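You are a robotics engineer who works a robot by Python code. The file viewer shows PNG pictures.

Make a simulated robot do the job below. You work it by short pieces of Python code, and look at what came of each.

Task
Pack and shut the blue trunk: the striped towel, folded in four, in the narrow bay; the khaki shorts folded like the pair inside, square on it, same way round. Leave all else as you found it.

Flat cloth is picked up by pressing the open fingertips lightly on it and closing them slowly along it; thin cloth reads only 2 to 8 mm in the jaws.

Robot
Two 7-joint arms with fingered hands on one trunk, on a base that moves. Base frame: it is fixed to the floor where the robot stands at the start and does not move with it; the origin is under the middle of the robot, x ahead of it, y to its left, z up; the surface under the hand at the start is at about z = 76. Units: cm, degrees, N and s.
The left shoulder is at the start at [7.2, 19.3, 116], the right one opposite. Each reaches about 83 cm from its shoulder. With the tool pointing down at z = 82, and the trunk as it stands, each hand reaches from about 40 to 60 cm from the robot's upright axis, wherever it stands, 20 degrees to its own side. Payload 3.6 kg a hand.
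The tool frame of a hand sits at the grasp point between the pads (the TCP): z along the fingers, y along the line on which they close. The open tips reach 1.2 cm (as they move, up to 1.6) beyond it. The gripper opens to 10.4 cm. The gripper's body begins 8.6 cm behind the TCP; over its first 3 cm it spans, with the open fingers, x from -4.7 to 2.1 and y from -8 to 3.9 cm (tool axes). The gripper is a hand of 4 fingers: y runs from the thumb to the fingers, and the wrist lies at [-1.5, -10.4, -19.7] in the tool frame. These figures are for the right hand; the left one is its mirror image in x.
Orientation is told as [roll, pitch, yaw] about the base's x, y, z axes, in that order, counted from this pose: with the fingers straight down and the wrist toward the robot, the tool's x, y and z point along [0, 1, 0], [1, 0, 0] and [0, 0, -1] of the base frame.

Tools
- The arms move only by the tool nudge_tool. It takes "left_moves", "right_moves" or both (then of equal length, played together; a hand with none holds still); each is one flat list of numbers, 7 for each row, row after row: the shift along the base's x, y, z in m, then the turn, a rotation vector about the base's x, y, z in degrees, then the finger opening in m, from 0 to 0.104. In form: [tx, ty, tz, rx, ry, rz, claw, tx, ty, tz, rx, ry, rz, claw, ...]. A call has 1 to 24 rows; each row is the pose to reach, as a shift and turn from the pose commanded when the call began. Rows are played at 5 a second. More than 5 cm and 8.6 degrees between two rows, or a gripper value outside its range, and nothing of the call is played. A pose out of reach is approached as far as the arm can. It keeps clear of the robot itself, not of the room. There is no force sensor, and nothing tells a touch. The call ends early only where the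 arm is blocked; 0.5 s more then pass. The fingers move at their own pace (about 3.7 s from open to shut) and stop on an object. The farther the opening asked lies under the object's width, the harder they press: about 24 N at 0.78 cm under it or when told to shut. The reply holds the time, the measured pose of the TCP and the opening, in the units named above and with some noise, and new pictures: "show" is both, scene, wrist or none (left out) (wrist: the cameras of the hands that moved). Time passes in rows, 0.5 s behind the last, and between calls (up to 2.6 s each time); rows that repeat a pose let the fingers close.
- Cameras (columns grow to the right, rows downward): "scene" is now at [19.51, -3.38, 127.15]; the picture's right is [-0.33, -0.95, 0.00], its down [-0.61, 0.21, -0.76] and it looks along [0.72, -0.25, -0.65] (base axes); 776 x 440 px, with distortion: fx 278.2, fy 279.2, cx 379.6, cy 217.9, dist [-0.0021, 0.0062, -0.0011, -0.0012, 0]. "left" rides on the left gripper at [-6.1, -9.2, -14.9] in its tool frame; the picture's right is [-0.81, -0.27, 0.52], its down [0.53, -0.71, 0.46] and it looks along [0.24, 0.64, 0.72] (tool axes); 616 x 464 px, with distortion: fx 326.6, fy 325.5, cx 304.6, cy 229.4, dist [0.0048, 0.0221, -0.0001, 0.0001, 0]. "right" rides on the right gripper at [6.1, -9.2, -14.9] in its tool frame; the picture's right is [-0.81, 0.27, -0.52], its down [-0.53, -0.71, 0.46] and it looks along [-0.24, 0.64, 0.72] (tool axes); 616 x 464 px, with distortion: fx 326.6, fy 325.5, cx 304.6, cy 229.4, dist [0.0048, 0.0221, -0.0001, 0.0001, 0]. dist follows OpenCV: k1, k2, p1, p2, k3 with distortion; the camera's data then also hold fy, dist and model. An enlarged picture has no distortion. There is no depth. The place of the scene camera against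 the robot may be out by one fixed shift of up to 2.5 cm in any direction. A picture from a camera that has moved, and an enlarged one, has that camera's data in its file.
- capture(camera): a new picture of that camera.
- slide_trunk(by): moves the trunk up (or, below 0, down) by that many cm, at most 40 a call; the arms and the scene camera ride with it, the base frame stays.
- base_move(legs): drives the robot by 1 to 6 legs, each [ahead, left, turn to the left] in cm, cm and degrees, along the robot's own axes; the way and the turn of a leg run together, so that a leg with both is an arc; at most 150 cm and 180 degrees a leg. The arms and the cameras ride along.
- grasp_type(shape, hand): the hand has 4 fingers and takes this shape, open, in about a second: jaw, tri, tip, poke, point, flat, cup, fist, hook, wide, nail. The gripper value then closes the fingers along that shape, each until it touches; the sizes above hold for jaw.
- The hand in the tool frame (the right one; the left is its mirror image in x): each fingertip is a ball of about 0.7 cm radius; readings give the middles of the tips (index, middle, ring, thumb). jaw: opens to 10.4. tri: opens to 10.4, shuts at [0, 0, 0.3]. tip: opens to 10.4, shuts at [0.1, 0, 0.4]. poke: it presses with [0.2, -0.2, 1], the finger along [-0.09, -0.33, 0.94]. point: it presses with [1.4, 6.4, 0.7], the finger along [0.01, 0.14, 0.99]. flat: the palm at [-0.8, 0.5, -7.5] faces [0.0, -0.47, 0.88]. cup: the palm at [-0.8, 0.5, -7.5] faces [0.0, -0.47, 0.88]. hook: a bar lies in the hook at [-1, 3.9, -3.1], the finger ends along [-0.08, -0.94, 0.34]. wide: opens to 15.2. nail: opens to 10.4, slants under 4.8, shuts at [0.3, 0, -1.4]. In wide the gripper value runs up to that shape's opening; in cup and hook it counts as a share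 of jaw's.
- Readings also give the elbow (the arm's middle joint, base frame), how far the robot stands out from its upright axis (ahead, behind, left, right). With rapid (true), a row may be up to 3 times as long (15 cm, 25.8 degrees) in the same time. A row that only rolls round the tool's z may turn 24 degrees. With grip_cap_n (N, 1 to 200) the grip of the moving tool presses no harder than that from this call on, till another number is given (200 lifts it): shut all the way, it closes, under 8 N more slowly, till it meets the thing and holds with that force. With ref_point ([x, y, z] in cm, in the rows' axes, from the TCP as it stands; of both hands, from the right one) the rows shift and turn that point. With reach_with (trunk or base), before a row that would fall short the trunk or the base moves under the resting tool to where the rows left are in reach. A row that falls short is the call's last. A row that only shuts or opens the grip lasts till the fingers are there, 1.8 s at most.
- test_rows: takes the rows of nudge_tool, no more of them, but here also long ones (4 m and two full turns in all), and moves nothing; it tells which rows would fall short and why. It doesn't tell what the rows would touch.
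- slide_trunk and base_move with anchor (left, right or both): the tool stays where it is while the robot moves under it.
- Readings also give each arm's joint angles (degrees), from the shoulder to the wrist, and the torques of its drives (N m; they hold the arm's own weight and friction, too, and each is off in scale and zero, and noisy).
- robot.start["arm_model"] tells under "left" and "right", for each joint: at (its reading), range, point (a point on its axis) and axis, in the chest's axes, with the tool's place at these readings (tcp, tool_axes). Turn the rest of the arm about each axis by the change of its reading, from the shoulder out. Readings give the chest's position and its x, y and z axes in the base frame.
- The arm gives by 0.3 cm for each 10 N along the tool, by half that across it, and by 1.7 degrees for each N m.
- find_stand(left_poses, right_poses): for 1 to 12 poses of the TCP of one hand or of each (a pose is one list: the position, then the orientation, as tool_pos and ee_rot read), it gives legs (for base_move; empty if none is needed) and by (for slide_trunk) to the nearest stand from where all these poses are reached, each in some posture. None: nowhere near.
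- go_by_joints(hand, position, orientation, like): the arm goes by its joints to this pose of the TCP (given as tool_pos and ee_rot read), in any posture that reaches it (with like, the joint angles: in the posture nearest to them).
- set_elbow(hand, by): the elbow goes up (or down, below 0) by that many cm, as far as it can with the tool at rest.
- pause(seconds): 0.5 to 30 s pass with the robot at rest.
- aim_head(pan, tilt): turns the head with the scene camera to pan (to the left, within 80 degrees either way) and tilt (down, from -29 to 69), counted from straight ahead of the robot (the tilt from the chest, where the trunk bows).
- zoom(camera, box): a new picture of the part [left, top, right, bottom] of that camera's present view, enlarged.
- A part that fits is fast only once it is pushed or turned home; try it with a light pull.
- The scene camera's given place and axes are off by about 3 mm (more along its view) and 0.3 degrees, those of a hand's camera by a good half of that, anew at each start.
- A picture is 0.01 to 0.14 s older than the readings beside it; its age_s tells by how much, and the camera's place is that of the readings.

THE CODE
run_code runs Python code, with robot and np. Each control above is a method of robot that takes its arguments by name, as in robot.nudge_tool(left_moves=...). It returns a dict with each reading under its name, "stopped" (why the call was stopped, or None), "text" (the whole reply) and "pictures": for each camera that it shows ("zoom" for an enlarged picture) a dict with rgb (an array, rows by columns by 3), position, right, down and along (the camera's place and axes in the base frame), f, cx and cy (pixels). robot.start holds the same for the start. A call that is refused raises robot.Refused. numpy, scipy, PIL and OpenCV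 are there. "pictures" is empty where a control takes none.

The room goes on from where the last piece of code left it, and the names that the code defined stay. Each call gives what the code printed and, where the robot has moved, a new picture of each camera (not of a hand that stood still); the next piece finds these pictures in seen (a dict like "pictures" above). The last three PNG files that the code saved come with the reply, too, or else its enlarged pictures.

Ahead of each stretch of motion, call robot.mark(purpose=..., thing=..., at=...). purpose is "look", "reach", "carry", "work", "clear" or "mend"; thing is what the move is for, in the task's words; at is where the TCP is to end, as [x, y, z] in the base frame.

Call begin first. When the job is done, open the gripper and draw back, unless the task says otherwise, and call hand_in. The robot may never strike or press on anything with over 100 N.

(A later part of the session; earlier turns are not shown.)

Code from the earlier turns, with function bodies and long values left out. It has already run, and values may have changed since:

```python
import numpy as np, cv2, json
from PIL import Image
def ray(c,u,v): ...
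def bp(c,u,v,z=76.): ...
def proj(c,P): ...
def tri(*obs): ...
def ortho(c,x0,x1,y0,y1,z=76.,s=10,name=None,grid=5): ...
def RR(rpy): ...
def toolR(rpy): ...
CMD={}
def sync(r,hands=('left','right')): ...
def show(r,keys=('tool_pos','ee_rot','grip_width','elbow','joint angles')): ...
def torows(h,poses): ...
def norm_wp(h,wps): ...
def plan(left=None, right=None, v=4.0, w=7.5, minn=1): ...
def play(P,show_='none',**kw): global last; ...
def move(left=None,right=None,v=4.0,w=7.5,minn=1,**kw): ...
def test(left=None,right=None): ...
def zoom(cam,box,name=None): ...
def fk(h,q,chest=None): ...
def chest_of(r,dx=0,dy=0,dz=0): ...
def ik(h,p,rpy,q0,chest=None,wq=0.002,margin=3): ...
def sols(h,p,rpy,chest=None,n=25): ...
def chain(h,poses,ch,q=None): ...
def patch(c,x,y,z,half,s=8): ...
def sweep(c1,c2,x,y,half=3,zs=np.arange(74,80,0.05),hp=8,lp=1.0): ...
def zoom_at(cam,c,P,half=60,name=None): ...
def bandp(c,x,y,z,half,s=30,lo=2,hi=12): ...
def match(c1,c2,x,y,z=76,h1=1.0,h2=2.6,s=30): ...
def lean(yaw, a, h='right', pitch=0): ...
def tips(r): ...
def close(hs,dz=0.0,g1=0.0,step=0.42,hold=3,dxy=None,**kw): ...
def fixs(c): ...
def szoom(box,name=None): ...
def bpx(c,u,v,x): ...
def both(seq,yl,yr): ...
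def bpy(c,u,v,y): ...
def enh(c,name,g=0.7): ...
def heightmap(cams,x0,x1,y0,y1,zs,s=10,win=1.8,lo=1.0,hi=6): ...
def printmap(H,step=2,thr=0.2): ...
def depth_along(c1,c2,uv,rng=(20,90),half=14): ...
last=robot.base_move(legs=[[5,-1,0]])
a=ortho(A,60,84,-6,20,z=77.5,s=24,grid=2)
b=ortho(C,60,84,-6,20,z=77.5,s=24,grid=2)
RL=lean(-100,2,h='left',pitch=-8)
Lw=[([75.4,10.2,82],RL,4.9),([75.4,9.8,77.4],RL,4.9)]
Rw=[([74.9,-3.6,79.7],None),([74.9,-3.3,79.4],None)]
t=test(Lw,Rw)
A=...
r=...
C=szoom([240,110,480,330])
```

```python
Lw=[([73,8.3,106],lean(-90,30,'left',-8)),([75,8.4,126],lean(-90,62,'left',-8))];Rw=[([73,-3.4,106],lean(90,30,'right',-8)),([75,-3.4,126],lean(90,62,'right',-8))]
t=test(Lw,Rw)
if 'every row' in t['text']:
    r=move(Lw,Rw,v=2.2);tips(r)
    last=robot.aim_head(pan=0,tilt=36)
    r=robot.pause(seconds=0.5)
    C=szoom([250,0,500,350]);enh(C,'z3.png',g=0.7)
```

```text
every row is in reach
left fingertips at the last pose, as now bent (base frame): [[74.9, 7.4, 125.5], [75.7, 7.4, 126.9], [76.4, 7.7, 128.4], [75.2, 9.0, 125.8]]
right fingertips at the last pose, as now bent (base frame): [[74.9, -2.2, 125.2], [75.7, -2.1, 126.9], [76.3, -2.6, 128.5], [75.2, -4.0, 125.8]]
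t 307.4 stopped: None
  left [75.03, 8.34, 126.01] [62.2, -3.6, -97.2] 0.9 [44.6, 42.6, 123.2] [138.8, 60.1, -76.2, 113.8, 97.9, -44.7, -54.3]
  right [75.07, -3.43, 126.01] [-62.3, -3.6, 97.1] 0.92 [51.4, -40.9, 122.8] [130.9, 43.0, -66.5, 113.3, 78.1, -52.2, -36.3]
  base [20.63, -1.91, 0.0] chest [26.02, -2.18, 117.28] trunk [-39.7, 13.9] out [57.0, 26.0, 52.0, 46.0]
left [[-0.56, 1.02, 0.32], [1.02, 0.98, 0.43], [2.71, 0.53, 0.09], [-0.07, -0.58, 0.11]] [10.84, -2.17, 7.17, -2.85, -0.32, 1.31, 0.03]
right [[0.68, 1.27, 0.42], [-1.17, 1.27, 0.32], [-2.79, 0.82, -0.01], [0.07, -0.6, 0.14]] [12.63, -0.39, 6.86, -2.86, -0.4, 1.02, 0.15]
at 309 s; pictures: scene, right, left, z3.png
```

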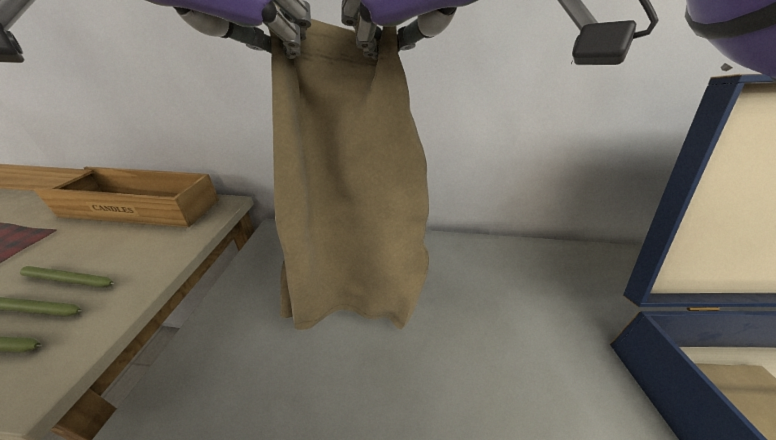

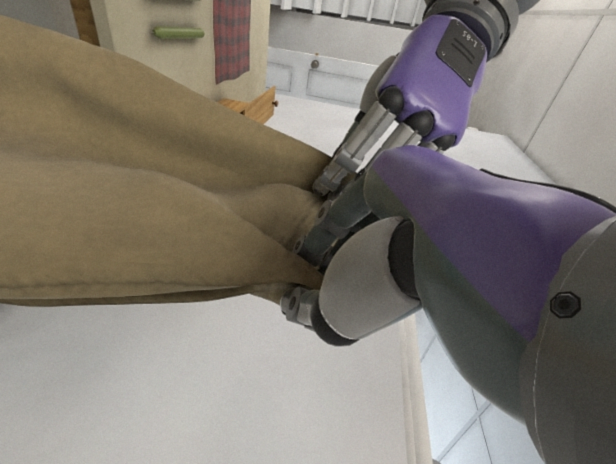

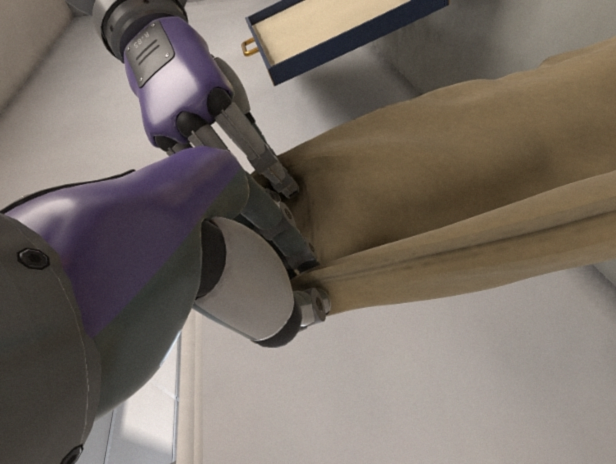

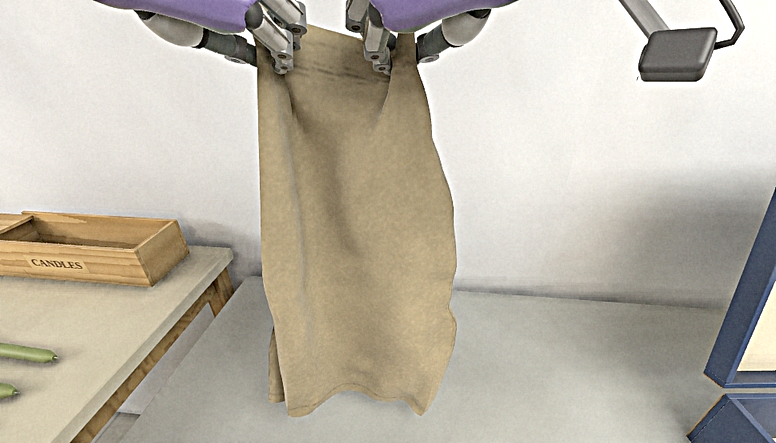

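```python
S25=fixs(seen['scene']);L25=seen['left'];R25=seen['right']
for n,uv in [('waist top',(335,30)),('L top',(257,45)),('R top',(415,40)),('L',(260,150)),('R',(440,150)),('L',(262,240)),('R',(455,240)),('L',(268,310)),('R',(456,325)),('hem L rear',(270,402)),('hem L front',(290,416)),('hem mid',(355,391)),('hem R',(421,415))]:
    print(n,[bpx(C,*uv,x).round(1) for x in (73,77)])
D=szoom([265,240,445,342]);enh(D,'z1.png',g=0.7)
```

```text
waist top [array([ 73. ,   1.8, 127.5]), array([ 77. ,   2.4, 127.4])]
L top [array([ 73. ,   8. , 126.5]), array([ 77. ,   9.3, 126.3])]
R top [array([ 73. ,  -4.3, 126.8]), array([ 77. ,  -4.5, 126.7])]
L [array([ 73. ,   9.6, 118.4]), array([ 77. ,  11.1, 117.3])]
R [array([ 73. ,  -6.9, 118.4]), array([ 77. ,  -7.4, 117.2])]
L [array([ 73. ,  11.5, 108.9]), array([ 77. ,  13.2, 106.6])]
R [array([ 73. ,  -9.3, 108.9]), array([ 77. , -10.1, 106.5])]
L [array([73. , 12.9, 98.9]), array([77. , 14.8, 95.3])]
R [array([ 73. , -10.7,  96.2]), array([ 77. , -11.7,  92.4])]
hem L rear [array([73. , 16.6, 79.8]), array([77. , 18.9, 73.9])]
hem L front [array([73. , 14.1, 76. ]), array([77. , 16.2, 69.6])]
hem mid [array([73. ,  3.2, 82.5]), array([77. ,  3.9, 77. ])]
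hem R [array([73. , -7.1, 76.1]), array([77. , -7.7, 69.8])]
at 311 s; pictures: z1.png
```

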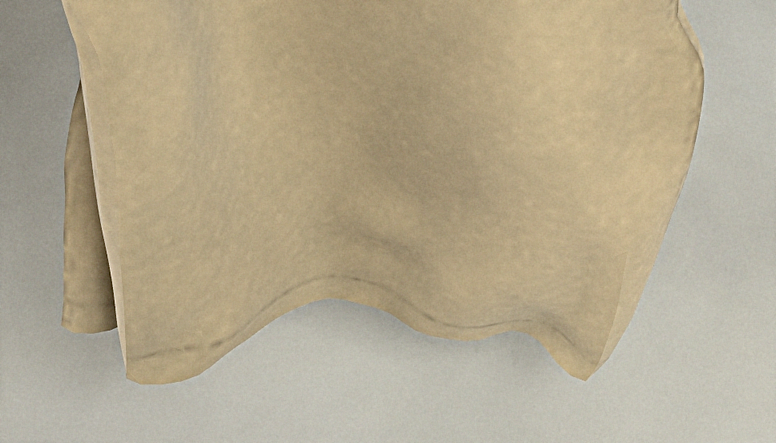

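```python
Lw=[([75,6.4,136],lean(-90,66,'left',-8))];Rw=[([75,-5.4,136],lean(90,66,'right',-8))]
t=test(Lw,Rw)
if 'every row' in t['text']:
    robot.mark(purpose='carry',thing='khaki shorts',at=[57,-68,134])
    r=move(Lw,Rw,v=2.0)
    last=robot.base_move(legs=[[-18.5,-24,0],[0,-38.5,0]]); sync(last); show(last); tips(last)
    last=robot.aim_head(pan=0,tilt=48)
```

```text
every row is in reach
left fingertips at the last pose, as now bent (base frame): [[75.0, 5.4, 135.5], [75.7, 5.3, 136.9], [76.2, 5.8, 138.5], [75.2, 7.0, 135.8]]
right fingertips at the last pose, as now bent (base frame): [[75.0, -4.2, 135.2], [75.6, -4.1, 136.9], [76.1, -4.6, 138.6], [75.2, -6.0, 135.8]]
t 312.5 stopped: None
  left [75.1, 6.38, 135.93] [66.1, -3.3, -97.3] 0.9 [46.6, 39.4, 127.8] [147.8, 50.7, -72.8, 102.0, 101.2, -52.0, -55.1]
  right [75.01, -5.38, 135.96] [-65.8, -3.2, 97.4] 0.92 [50.8, -39.7, 127.0] [140.1, 40.1, -61.9, 101.3, 88.8, -58.4, -46.4]
  base [20.63, -1.91, 0.0] chest [26.02, -2.19, 117.27] trunk [-39.7, 13.9] out [57.0, 26.0, 49.0, 45.0]
t 318.9 stopped: None
  left [56.37, -55.32, 135.93] [66.2, -3.4, -97.3] 0.9 [27.9, -22.4, 127.8] [147.9, 50.8, -72.8, 102.2, 101.0, -51.9, -54.9]
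  right [56.4, -67.1, 135.95] [-66.2, -3.1, 97.5] 0.92 [32.2, -101.5, 126.9] [139.9, 40.2, -61.9, 101.5, 88.5, -58.2, -46.6]
  base [1.7, -63.94, -0.2] chest [7.36, -63.93, 117.27] trunk [-39.7, 14.0] out [57.0, 26.0, 49.0, 45.0]
left [[-0.56, 1.02, 0.32], [1.02, 0.98, 0.43], [2.71, 0.53, 0.09], [-0.07, -0.58, 0.11]] [11.18, -2.34, 6.43, -3.37, -0.31, 1.32, -0.1]
right [[0.68, 1.27, 0.42], [-1.17, 1.27, 0.32], [-2.79, 0.82, -0.01], [0.07, -0.6, 0.14]] [13.01, -1.36, 6.14, -3.04, -0.41, 1.02, 0.21]
at 320 s; pictures: scene, right, left
```

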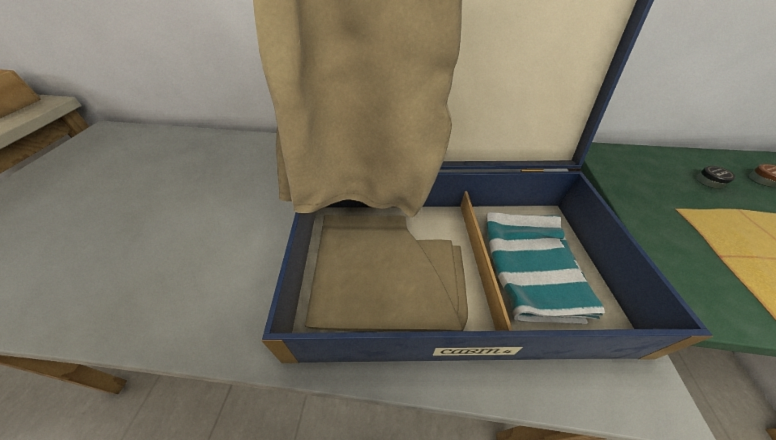

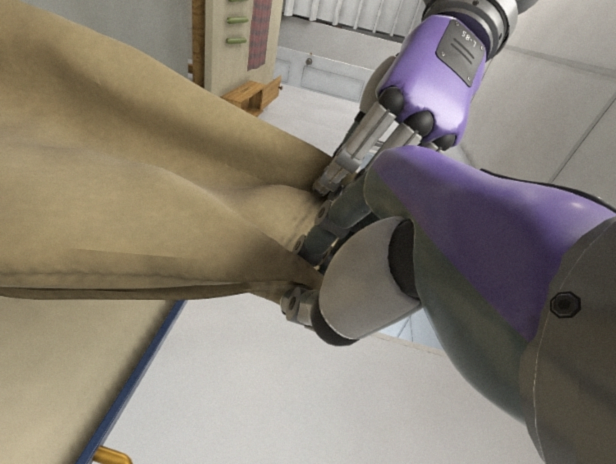

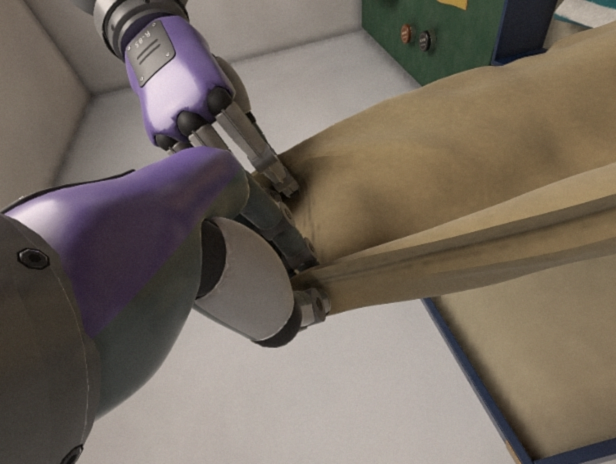

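```python
S26=fixs(seen['scene'])
E=szoom([265,130,465,240]);enh(E,'z1.png',g=0.8)
F=szoom([270,195,510,345])
ortho(F,30,72,-88,-44,z=77.6,s=16,grid=2,name='o1.png')
Dm=dict(D);Dm['position']=D['position']+np.array([56.38-75.05,-61.2-2.45,135.94-126.01])
```

```text
at 322 s; pictures: z1.png, o1.png
```

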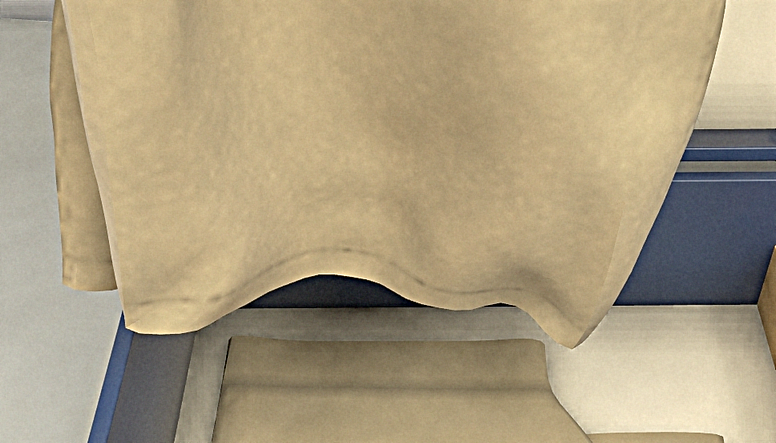

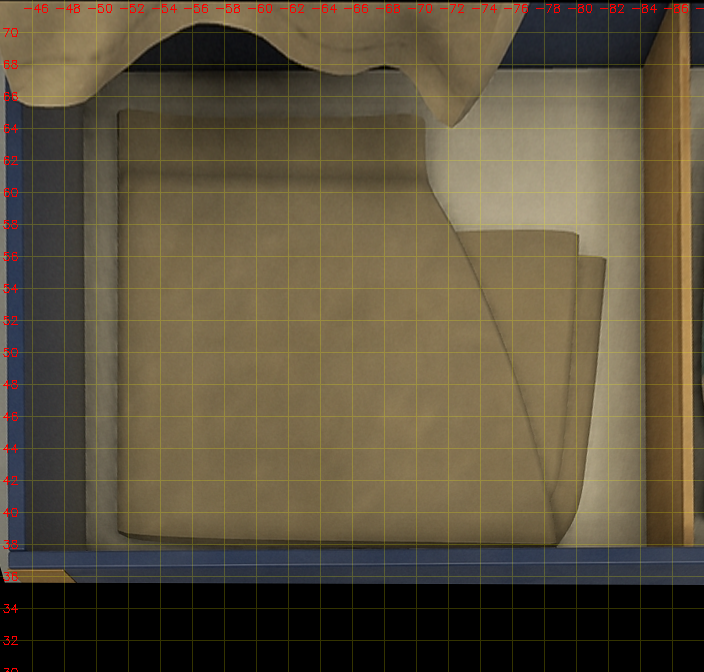

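```python
for n,a,b in [('rear inner',(64,289),(63,327)),('front inner',(127,329),(128,378)),('mid',(328,274),(333,299)),('outer',(572,348),(586,380))]:
    print(n,tri((E,*a),(Dm,*b)))
def hands(x,yc,z,ln,roll=0,sp=11.8,g=None):
    Q=RR([roll,0,0])
    return ([x,yc+sp/2,z],Q*lean(-90,ln,'left',-8),g),([x,yc-sp/2,z],Q*lean(90,ln,'right',-8),g)
seq=[hands(61,-68.5,128,60),hands(60,-68.5,124.5,55),hands(55,-68.2,120,42),hands(46,-66.5,111,18),hands(37,-65,102,0),hands(48,-63,93,0,8),hands(61,-60.5,82.5,0,17)]
Lw=[s[0] for s in seq];Rw=[s[1] for s in seq]
t=test(Lw,Rw)
print(RR([17,0,0]).apply([0,0,1]))
for h,W in (('left',Lw),('right',Rw)):
    q=last[h+'_joint angles']
    for p,R,g in W:
        q,e,ea=ik(h,p,R.as_euler('xyz',degrees=True),q); pts=fk(h,q)[2]; print(h,q.round(0),round(e,1),round(ea,1),'elbow',pts[3].round(0),'wrist',pts[5].round(0))
```

```text
rear inner (array([ 50.59, -49.15,  96.03]), [0.23, 0.23])
front inner (array([ 48.02, -52.35,  96.45]), [0.12, 0.12])
mid (array([ 52.77, -59.53,  94.74]), [0.05, 0.05])
outer (array([ 50.23, -69.94,  92.81]), [0.2, 0.2])
every row is in reach
left fingertips at the last pose, as now bent (base frame): [[60.5, -55.6, 82.1], [62.1, -55.6, 82.0], [63.8, -55.3, 82.3], [60.9, -54.1, 82.5]]
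right fingertips at the last pose, as now bent (base frame): [[60.3, -65.2, 82.7], [62.1, -65.2, 82.8], [63.8, -65.7, 82.8], [60.9, -67.0, 82.2]]
[ 0.         -0.2923717   0.95630476]
left [141.  41. -79. 100.  91. -45. -46.] 0.0 0.0 elbow [ 33. -27. 127.] wrist [ 46. -50. 138.]
left [140.  42. -81. 103.  92. -45. -43.] 0.0 0.0 elbow [ 33. -26. 126.] wrist [ 46. -50. 136.]
left [139.  45. -81. 109.  98. -50. -36.] 0.0 0.0 elbow [ 32. -25. 125.] wrist [ 44. -49. 134.]
left [134.  52. -84. 120. 110. -53. -28.] 0.0 0.0 elbow [ 30. -22. 122.] wrist [ 42. -48. 129.]
left [126.  60. -90. 133. 113. -50. -23.] 0.0 0.0 elbow [ 27. -19. 119.] wrist [ 39. -46. 120.]
left [118.  48. -95. 107. 110. -54. -39.] 0.0 0.0 elbow [ 32. -24. 116.] wrist [ 50. -47. 113.]
left [108.  26. -96.  60. 112. -62. -64.] 0.0 0.0 elbow [ 38. -34. 111.] wrist [ 63. -47. 104.]
right [128.  49. -61.  99.  96. -55. -61.] 0.0 0.0 elbow [  31. -105.  122.] wrist [ 46. -87. 138.]
right [126.  51. -62. 102.  97. -56. -58.] 0.0 0.0 elbow [  30. -106.  121.] wrist [ 46. -87. 136.]
right [125.  54. -64. 109. 103. -60. -49.] 0.0 0.0 elbow [  29. -107.  120.] wrist [ 44. -87. 134.]
right [121.  58. -68. 120. 111. -63. -34.] 0.0 0.0 elbow [  28. -108.  118.] wrist [ 42. -85. 129.]
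right [112.  62. -75. 132. 111. -57. -24.] 0.0 0.0 elbow [  26. -110.  115.] wrist [ 39. -84. 120.]
right [ 97.  50. -75. 105. 115. -52. -50.] 0.0 0.0 elbow [  30. -106.  109.] wrist [ 50. -84. 109.]
right [ 89.  22. -66.  48. 126. -65. -89.] 0.0 0.0 elbow [ 36. -93. 102.] wrist [ 62. -84.  96.]
at 322 s; pictures: scene
```

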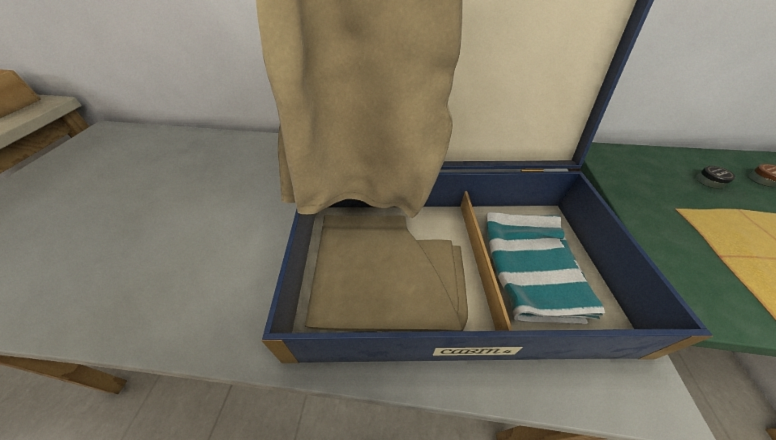

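```python
import inspect
print(CMD)
r=robot.capture(camera='scene')
print(r['text'])
from PIL import Image
Image.fromarray(r['pictures']['scene']['rgb']).resize((1552,880),Image.LANCZOS).save('s.png')
```

```text
{'left': [array([ 56.37, -55.32, 135.93]), Rotation.from_matrix(array([[-0.12684095,  0.40716924, -0.9045024 ],
                            [-0.99014854,  0.00254678,  0.13999781],
                            [ 0.05930637,  0.91334918,  0.40283499]])), 0.0], 'right': [array([ 56.4 , -67.1 , 135.95]), Rotation.from_matrix(array([[-0.13033519, -0.40655134, -0.90428356],
                            [ 0.98999405, -0.00361661, -0.14106275],
                            [ 0.05407881, -0.91362078,  0.40295478]])), 0.0]}
taken
at 322 s; pictures: s.png
```

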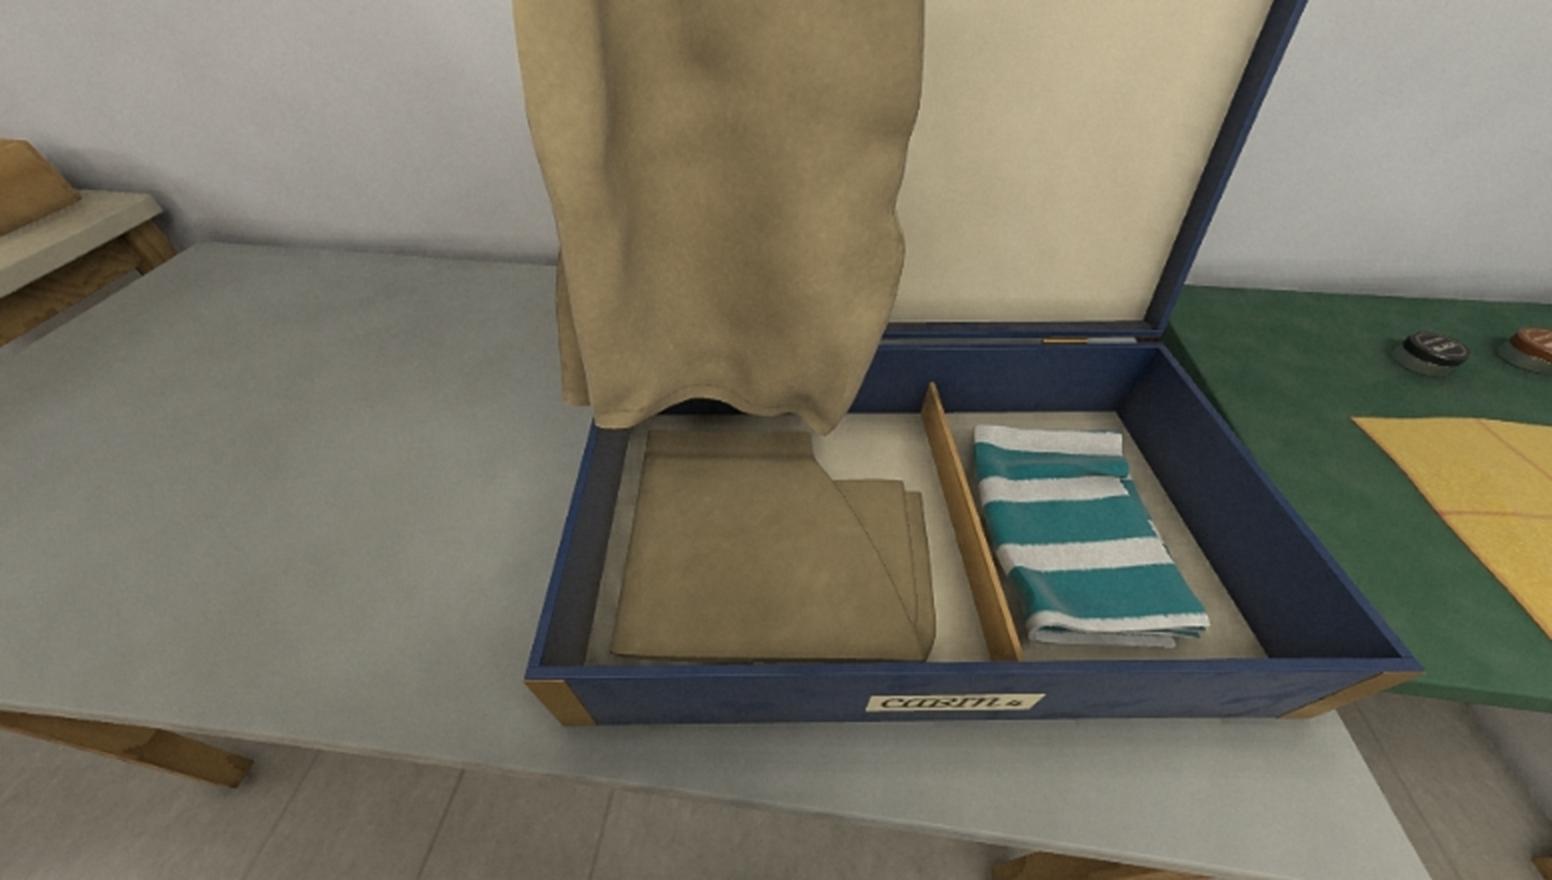

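```python
robot.mark(purpose="carry", thing="khaki shorts", at=[62,-62.6,125.5])
seq=[hands(59.5,-66,132.5,64),hands(62,-68.5,125.5,58)]
r=move([s[0] for s in seq],[s[1] for s in seq],v=1.8)
c=szoom([200,100,520,350],'z1.png')
cs=fixs(robot.capture(camera='scene')['pictures']['scene'])
cl=robot.capture(camera='left')['pictures']['left']; cr=robot.capture(camera='right')['pictures']['right']
c_a=c
```

```text
t 323.9 stopped: None
  left [61.98, -62.69, 125.51] [58.3, -4.1, -96.8] 0.9 [33.2, -26.9, 125.6] [138.5, 40.3, -79.6, 98.9, 90.9, -44.3, -47.2]
  right [62.0, -74.47, 125.47] [-58.5, -4.3, 96.7] 0.92 [30.8, -105.4, 120.6] [126.0, 49.4, -62.3, 98.9, 96.5, -53.9, -61.8]
  base [1.7, -63.96, -0.2] chest [7.33, -64.01, 117.28] trunk [-39.7, 14.0] out [63.0, 26.0, 44.0, 49.0]
at 325 s; pictures: scene, right, left, z1.png
```

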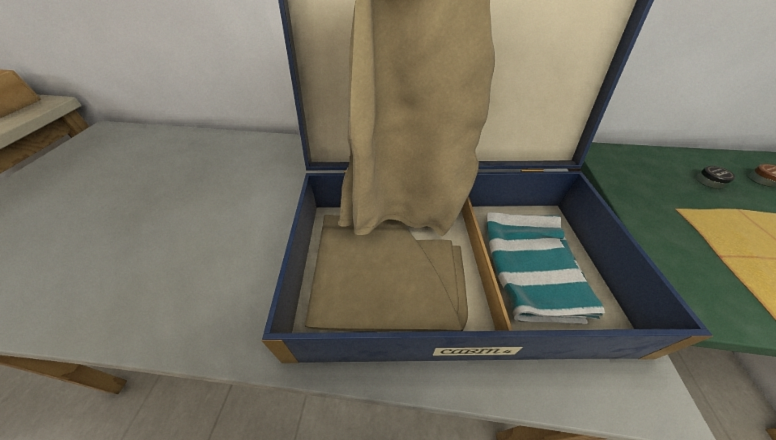

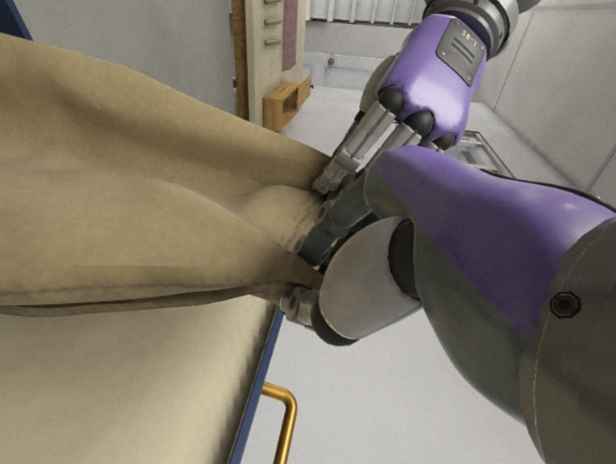

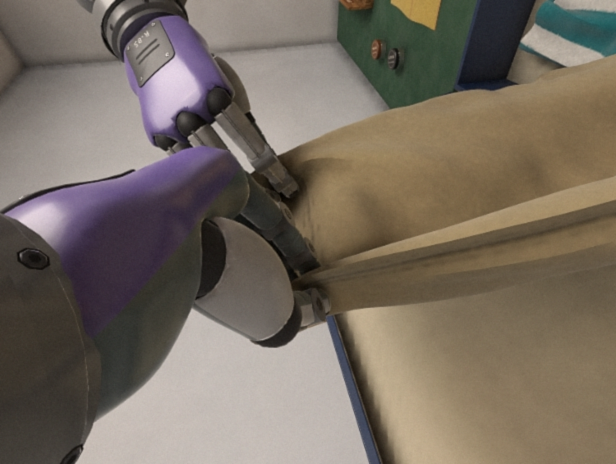

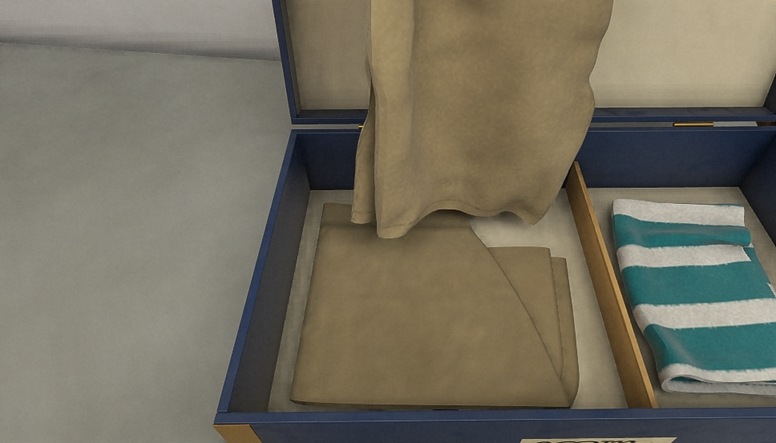

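```python
d=np.array([5.6,-7.37,-10.45])
c0=dict(cs); c0['position']=np.array(cs['position'])+d
for nm,a,b in [('A',(298.5,213.5),(355.5,233)),('B',(282.5,202),(339,225)),('outer',(414,218),(446.5,235)),('mid',(352,193),(392,220))]:
    print(nm,tri((c0,*a),(cs,*b)))
c=szoom([300,160,500,290],'z1.png')
print(cs['position'])
for z in (79,81,83,85):
    print(z,[bp(cs,u,v,z).round(1) for u,v in [(355.5,233),(339,225),(446.5,235),(392,220)]])
```

```text
A (array([ 52.78, -60.07,  86.38]), [0.3, 0.3])
B (array([ 55.8 , -56.74,  85.43]), [0.52, 0.52])
outer (array([ 51.29, -76.44,  87.28]), [0.11, 0.11])
mid (array([ 55.99, -67.23,  86.87]), [0.77, 0.77])
[ 20.17 -64.31 126.13]
79 [array([ 58.4, -59.2,  79. ]), array([ 60.7, -55.4,  79. ]), array([ 57.8, -78.9,  79. ]), array([ 62.2, -67.3,  79. ])]
81 [array([ 56.8, -59.4,  81. ]), array([ 59. , -55.8,  81. ]), array([ 56.2, -78.3,  81. ]), array([ 60.4, -67.1,  81. ])]
83 [array([ 55.2, -59.6,  83. ]), array([ 57.3, -56.1,  83. ]), array([ 54.6, -77.7,  83. ]), array([ 58.6, -67. ,  83. ])]
85 [array([ 53.5, -59.8,  85. ]), array([ 55.5, -56.5,  85. ]), array([ 53. , -77.1,  85. ]), array([ 56.8, -66.9,  85. ])]
at 327 s; pictures: z1.png
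```

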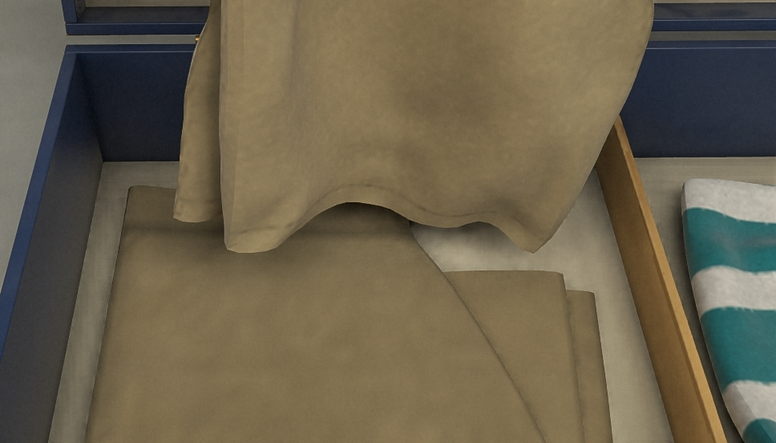

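```python
robot.mark(purpose="work", thing="khaki shorts", at=[53,-62.2,117])
seq=[hands(61.5,-68.8,123,54),hands(57.5,-68.6,120,45),hands(53,-68,116.8,35)]
r=move([s[0] for s in seq],[s[1] for s in seq],v=1.5)
c=szoom([260,130,520,350],'z1.png')
```

```text
t 329.7 stopped: None
  left [53.02, -62.15, 116.75] [35.6, -6.4, -94.8] 0.9 [31.4, -24.2, 124.4] [137.6, 46.5, -82.7, 112.0, 100.9, -50.3, -33.6]
  right [52.95, -73.99, 116.74] [-35.5, -6.8, 94.6] 0.92 [28.3, -107.8, 119.2] [123.3, 56.2, -64.9, 112.0, 105.0, -60.7, -45.3]
  base [1.7, -63.96, -0.2] chest [7.34, -64.01, 117.27] trunk [-39.7, 14.0] out [54.0, 26.0, 46.0, 51.0]
at 330 s; pictures: scene, right, left, z1.png
```

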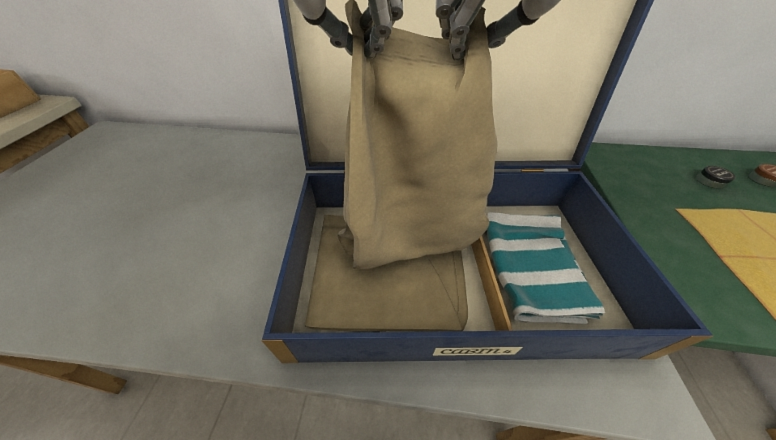

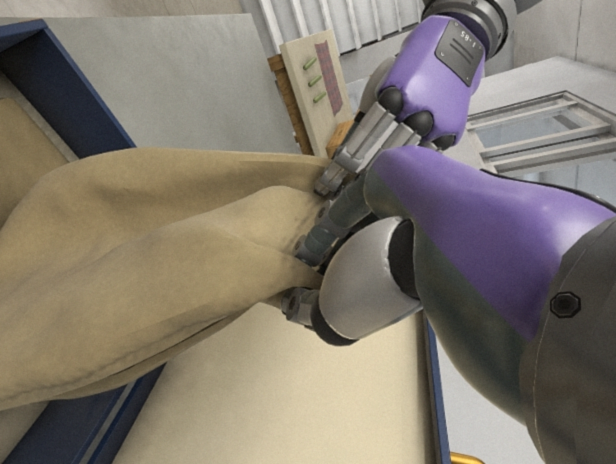

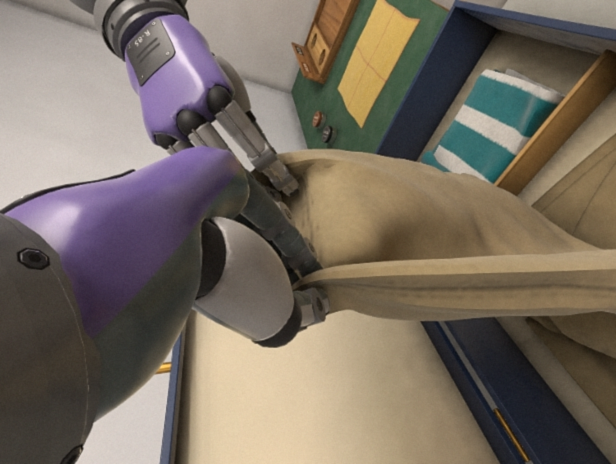

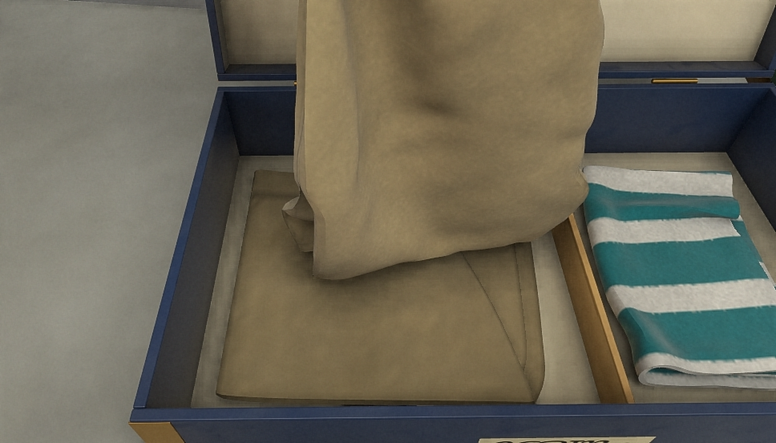

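```python
robot.mark(purpose="work", thing="khaki shorts", at=[39,-58.8,104])
seq=[hands(46,-66.2,110.7,18),hands(39,-64.7,104,2)]
r=move([s[0] for s in seq],[s[1] for s in seq],v=1.6)
c=szoom([240,130,540,370],'z1.png')
```

```text
t 333.0 stopped: None
  left [39.0, -58.94, 103.99] [1.9, -8.2, -90.3] 0.9 [27.8, -19.7, 119.0] [126.4, 58.7, -86.6, 128.8, 115.0, -52.4, -24.7]
  right [39.02, -70.68, 103.97] [-2.1, -8.1, 90.1] 0.92 [27.0, -108.9, 115.5] [113.4, 59.8, -71.6, 128.7, 112.0, -59.8, -24.3]
  base [1.7, -63.97, -0.2] chest [7.37, -64.03, 117.2] trunk [-39.7, 14.0] out [43.0, 26.0, 51.0, 52.0]
at 333 s; pictures: scene, right, left, z1.png
```

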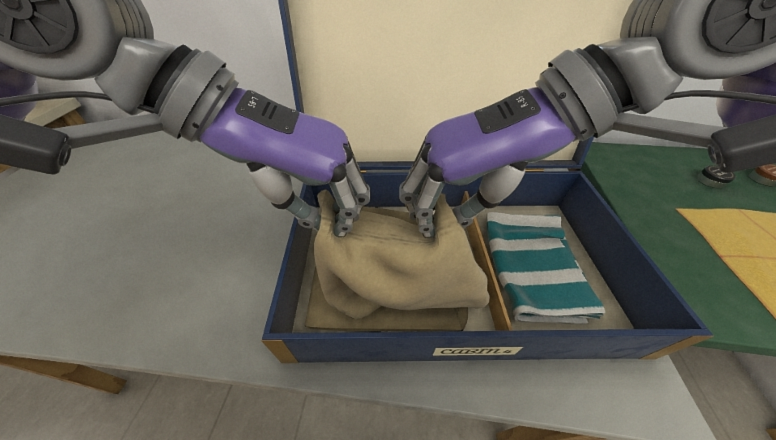

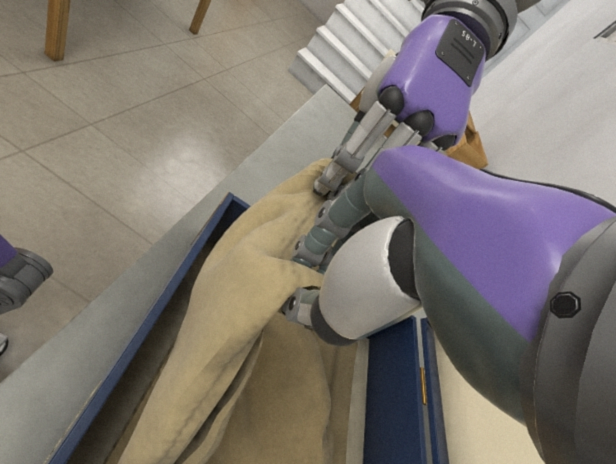

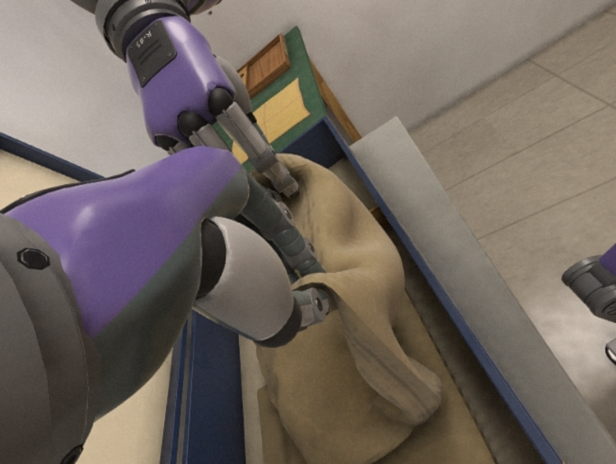

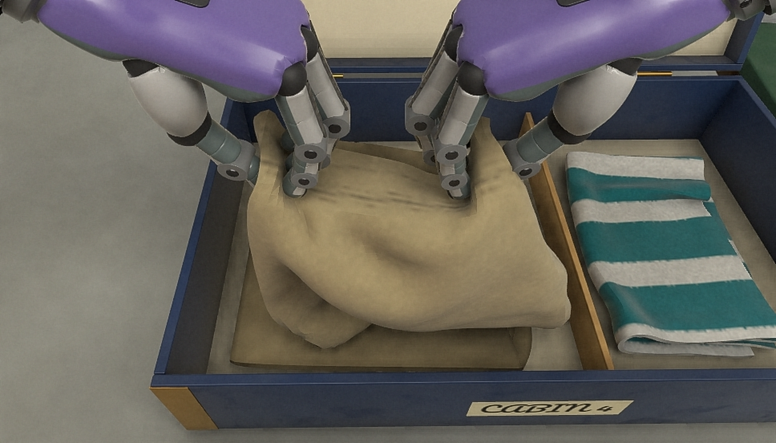

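```python
cl=robot.capture(camera='left')['pictures']['left']; cr=robot.capture(camera='right')['pictures']['right']
cs=fixs(robot.capture(camera='scene')['pictures']['scene'])
z1=zoom('left',[200,220,520,464]); enh(z1,'z1.png')
z2=zoom('right',[80,200,420,464]); enh(z2,'z2.png')
z3=szoom([290,190,510,345]); enh(z3,'z3.png')
```

```text
at 334 s; pictures: z1.png, z2.png, z3.png
```

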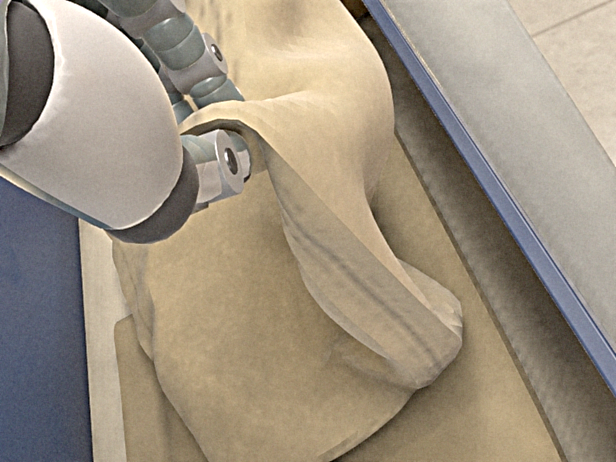

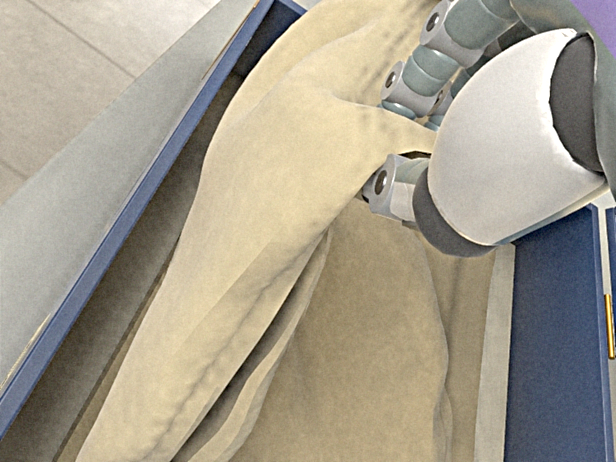

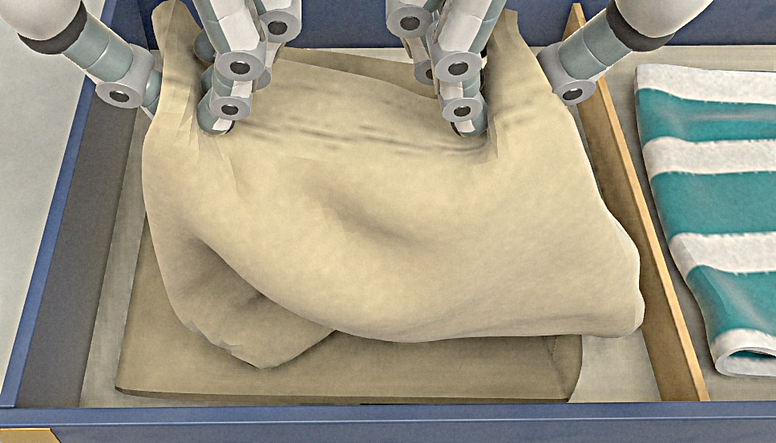

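```python
a=ortho(cl,30,72,-90,-45,z=79,s=14); b=ortho(cr,30,72,-90,-45,z=79,s=14); c=ortho(z3,30,72,-90,-45,z=79,s=14)
Image.fromarray(np.hstack([a,b])).save('o1.png'); Image.fromarray(c).save('o2.png')
print(tri((z1,462,330),(z3,262,366)), tri((z1,420,388),(z3,195,330)))
```

```text
(array([ 40.25, -60.08,  76.71]), [0.2, 0.2]) (array([ 41.72, -56.7 ,  81.05]), [0.86, 0.86])
at 334 s; pictures: o1.png, o2.png
```

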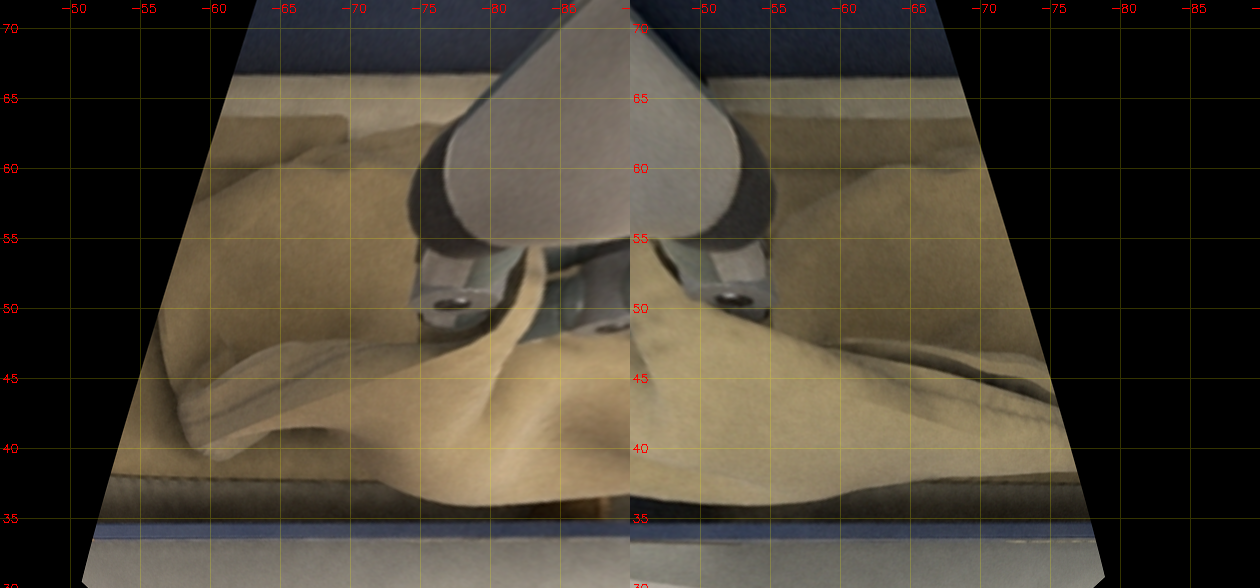

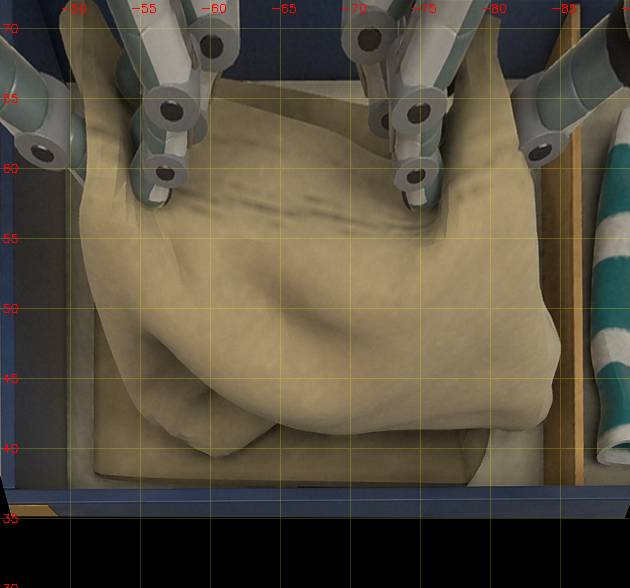

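```python
seq=[hands(38.5,-61,108,2),hands(38,-59.3,112,2),hands(38,-59.3,114,2),hands(36.5,-59.5,103,0)]
r=test([s[0] for s in seq],[s[1] for s in seq])
```

```text
every row is in reach
left fingertips at the last pose, as now bent (base frame): [[36.0, -54.7, 102.9], [37.6, -54.7, 102.8], [39.3, -54.3, 103.0], [36.4, -53.1, 102.8]]
right fingertips at the last pose, as now bent (base frame): [[35.8, -64.2, 102.8], [37.6, -64.2, 102.9], [39.3, -64.7, 103.1], [36.4, -66.1, 102.8]]
at 334 s; pictures: scene
```

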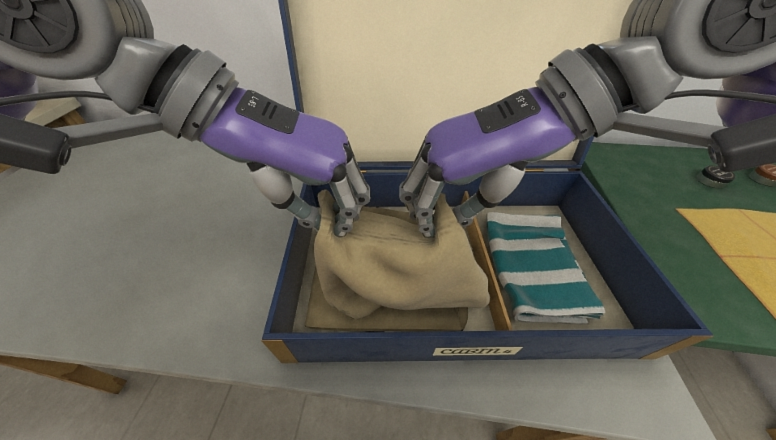

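```python
robot.mark(purpose="mend", thing="khaki shorts", at=[38,-53.4,112])
seq=[hands(38.5,-61,108,2),hands(38,-59.3,112,2)]
r=move([s[0] for s in seq],[s[1] for s in seq],v=1.4)
def look3(z=79,s=13):
    global cl,cr,cs
    cl=robot.capture(camera='left')['pictures']['left']; cr=robot.capture(camera='right')['pictures']['right']
    cs=szoom([250,150,530,360])
    a=ortho(cl,30,72,-90,-45,z=z,s=s); b=ortho(cr,30,72,-90,-45,z=z,s=s); c=ortho(cs,30,72,-90,-45,z=z,s=s)
    im=np.hstack([a,c,b]).astype(np.float32)/255
    Image.fromarray((np.clip(im*1.3,0,1)**0.8*255).astype(np.uint8)).save('o1.png')
look3()
```

```text
t 335.9 stopped: None
  left [37.98, -53.51, 112.02] [1.9, -8.2, -90.4] 0.59 [23.7, -17.4, 121.0] [134.1, 66.2, -79.4, 124.8, 129.9, -65.6, -30.1]
  right [38.03, -65.3, 112.02] [-2.1, -8.1, 90.1] 0.92 [31.7, -104.6, 120.1] [124.9, 47.7, -68.8, 124.5, 114.7, -63.7, -10.5]
  base [1.7, -63.97, -0.2] chest [7.34, -64.04, 117.37] trunk [-39.7, 14.0] out [42.0, 26.0, 53.0, 48.0]
at 336 s; pictures: scene, right, left, o1.png
```

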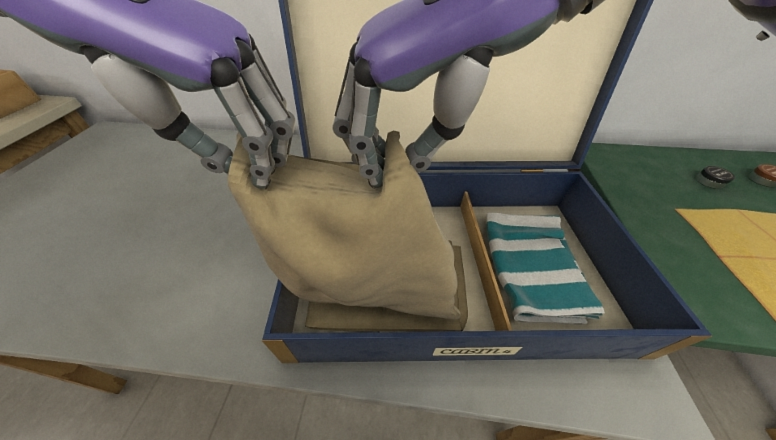

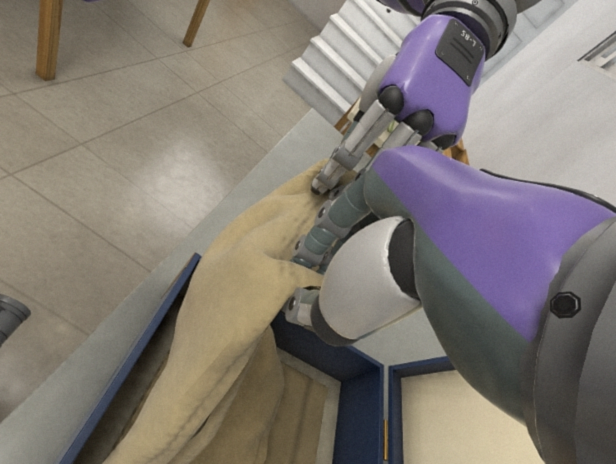

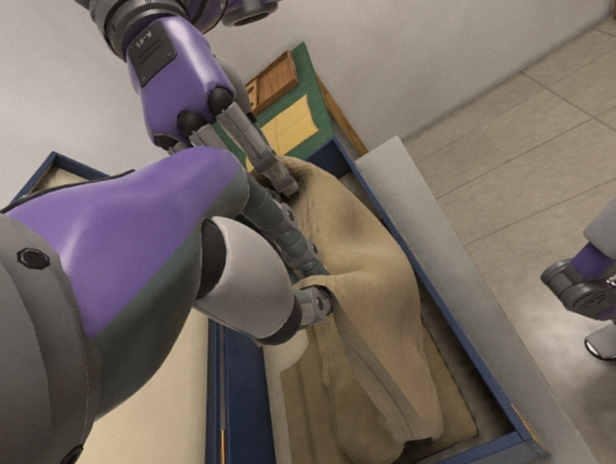

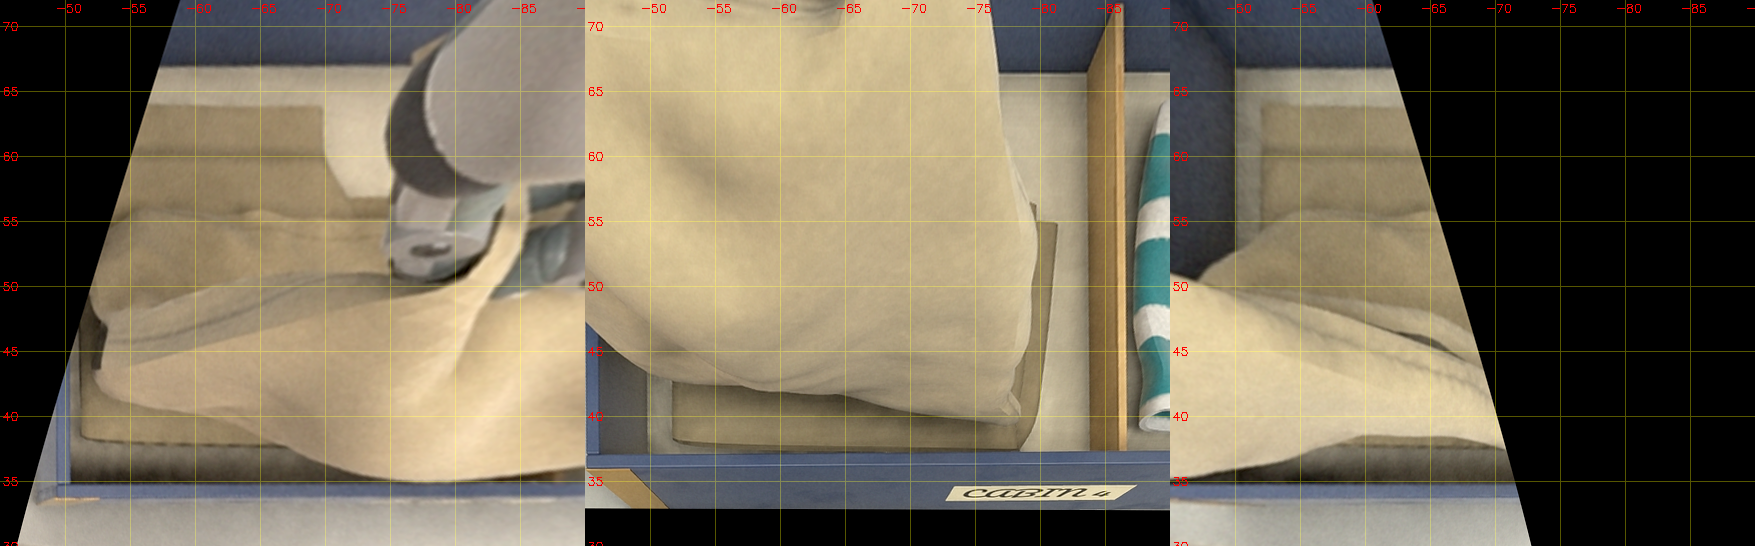

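```python
robot.mark(purpose="work", thing="khaki shorts", at=[37,-54.5,103.5])
seq=[hands(37,-60.4,103.5,0)]
r=move([s[0] for s in seq],[s[1] for s in seq],v=1.4)
look3()
```

```text
t 338.1 stopped: None
  left [36.93, -54.66, 103.52] [-0.3, -8.1, -90.3] 0.59 [23.6, -17.0, 117.9] [123.6, 67.8, -84.4, 131.5, 120.3, -56.4, -31.3]
  right [36.98, -66.35, 103.43] [-0.1, -8.2, 90.2] 0.92 [30.0, -106.6, 115.9] [115.1, 53.0, -75.0, 131.3, 106.5, -56.4, -14.0]
  base [1.7, -63.97, -0.2] chest [7.35, -64.03, 117.32] trunk [-39.7, 14.0] out [42.0, 26.0, 54.0, 49.0]
at 338 s; pictures: scene, right, left, o1.png
```

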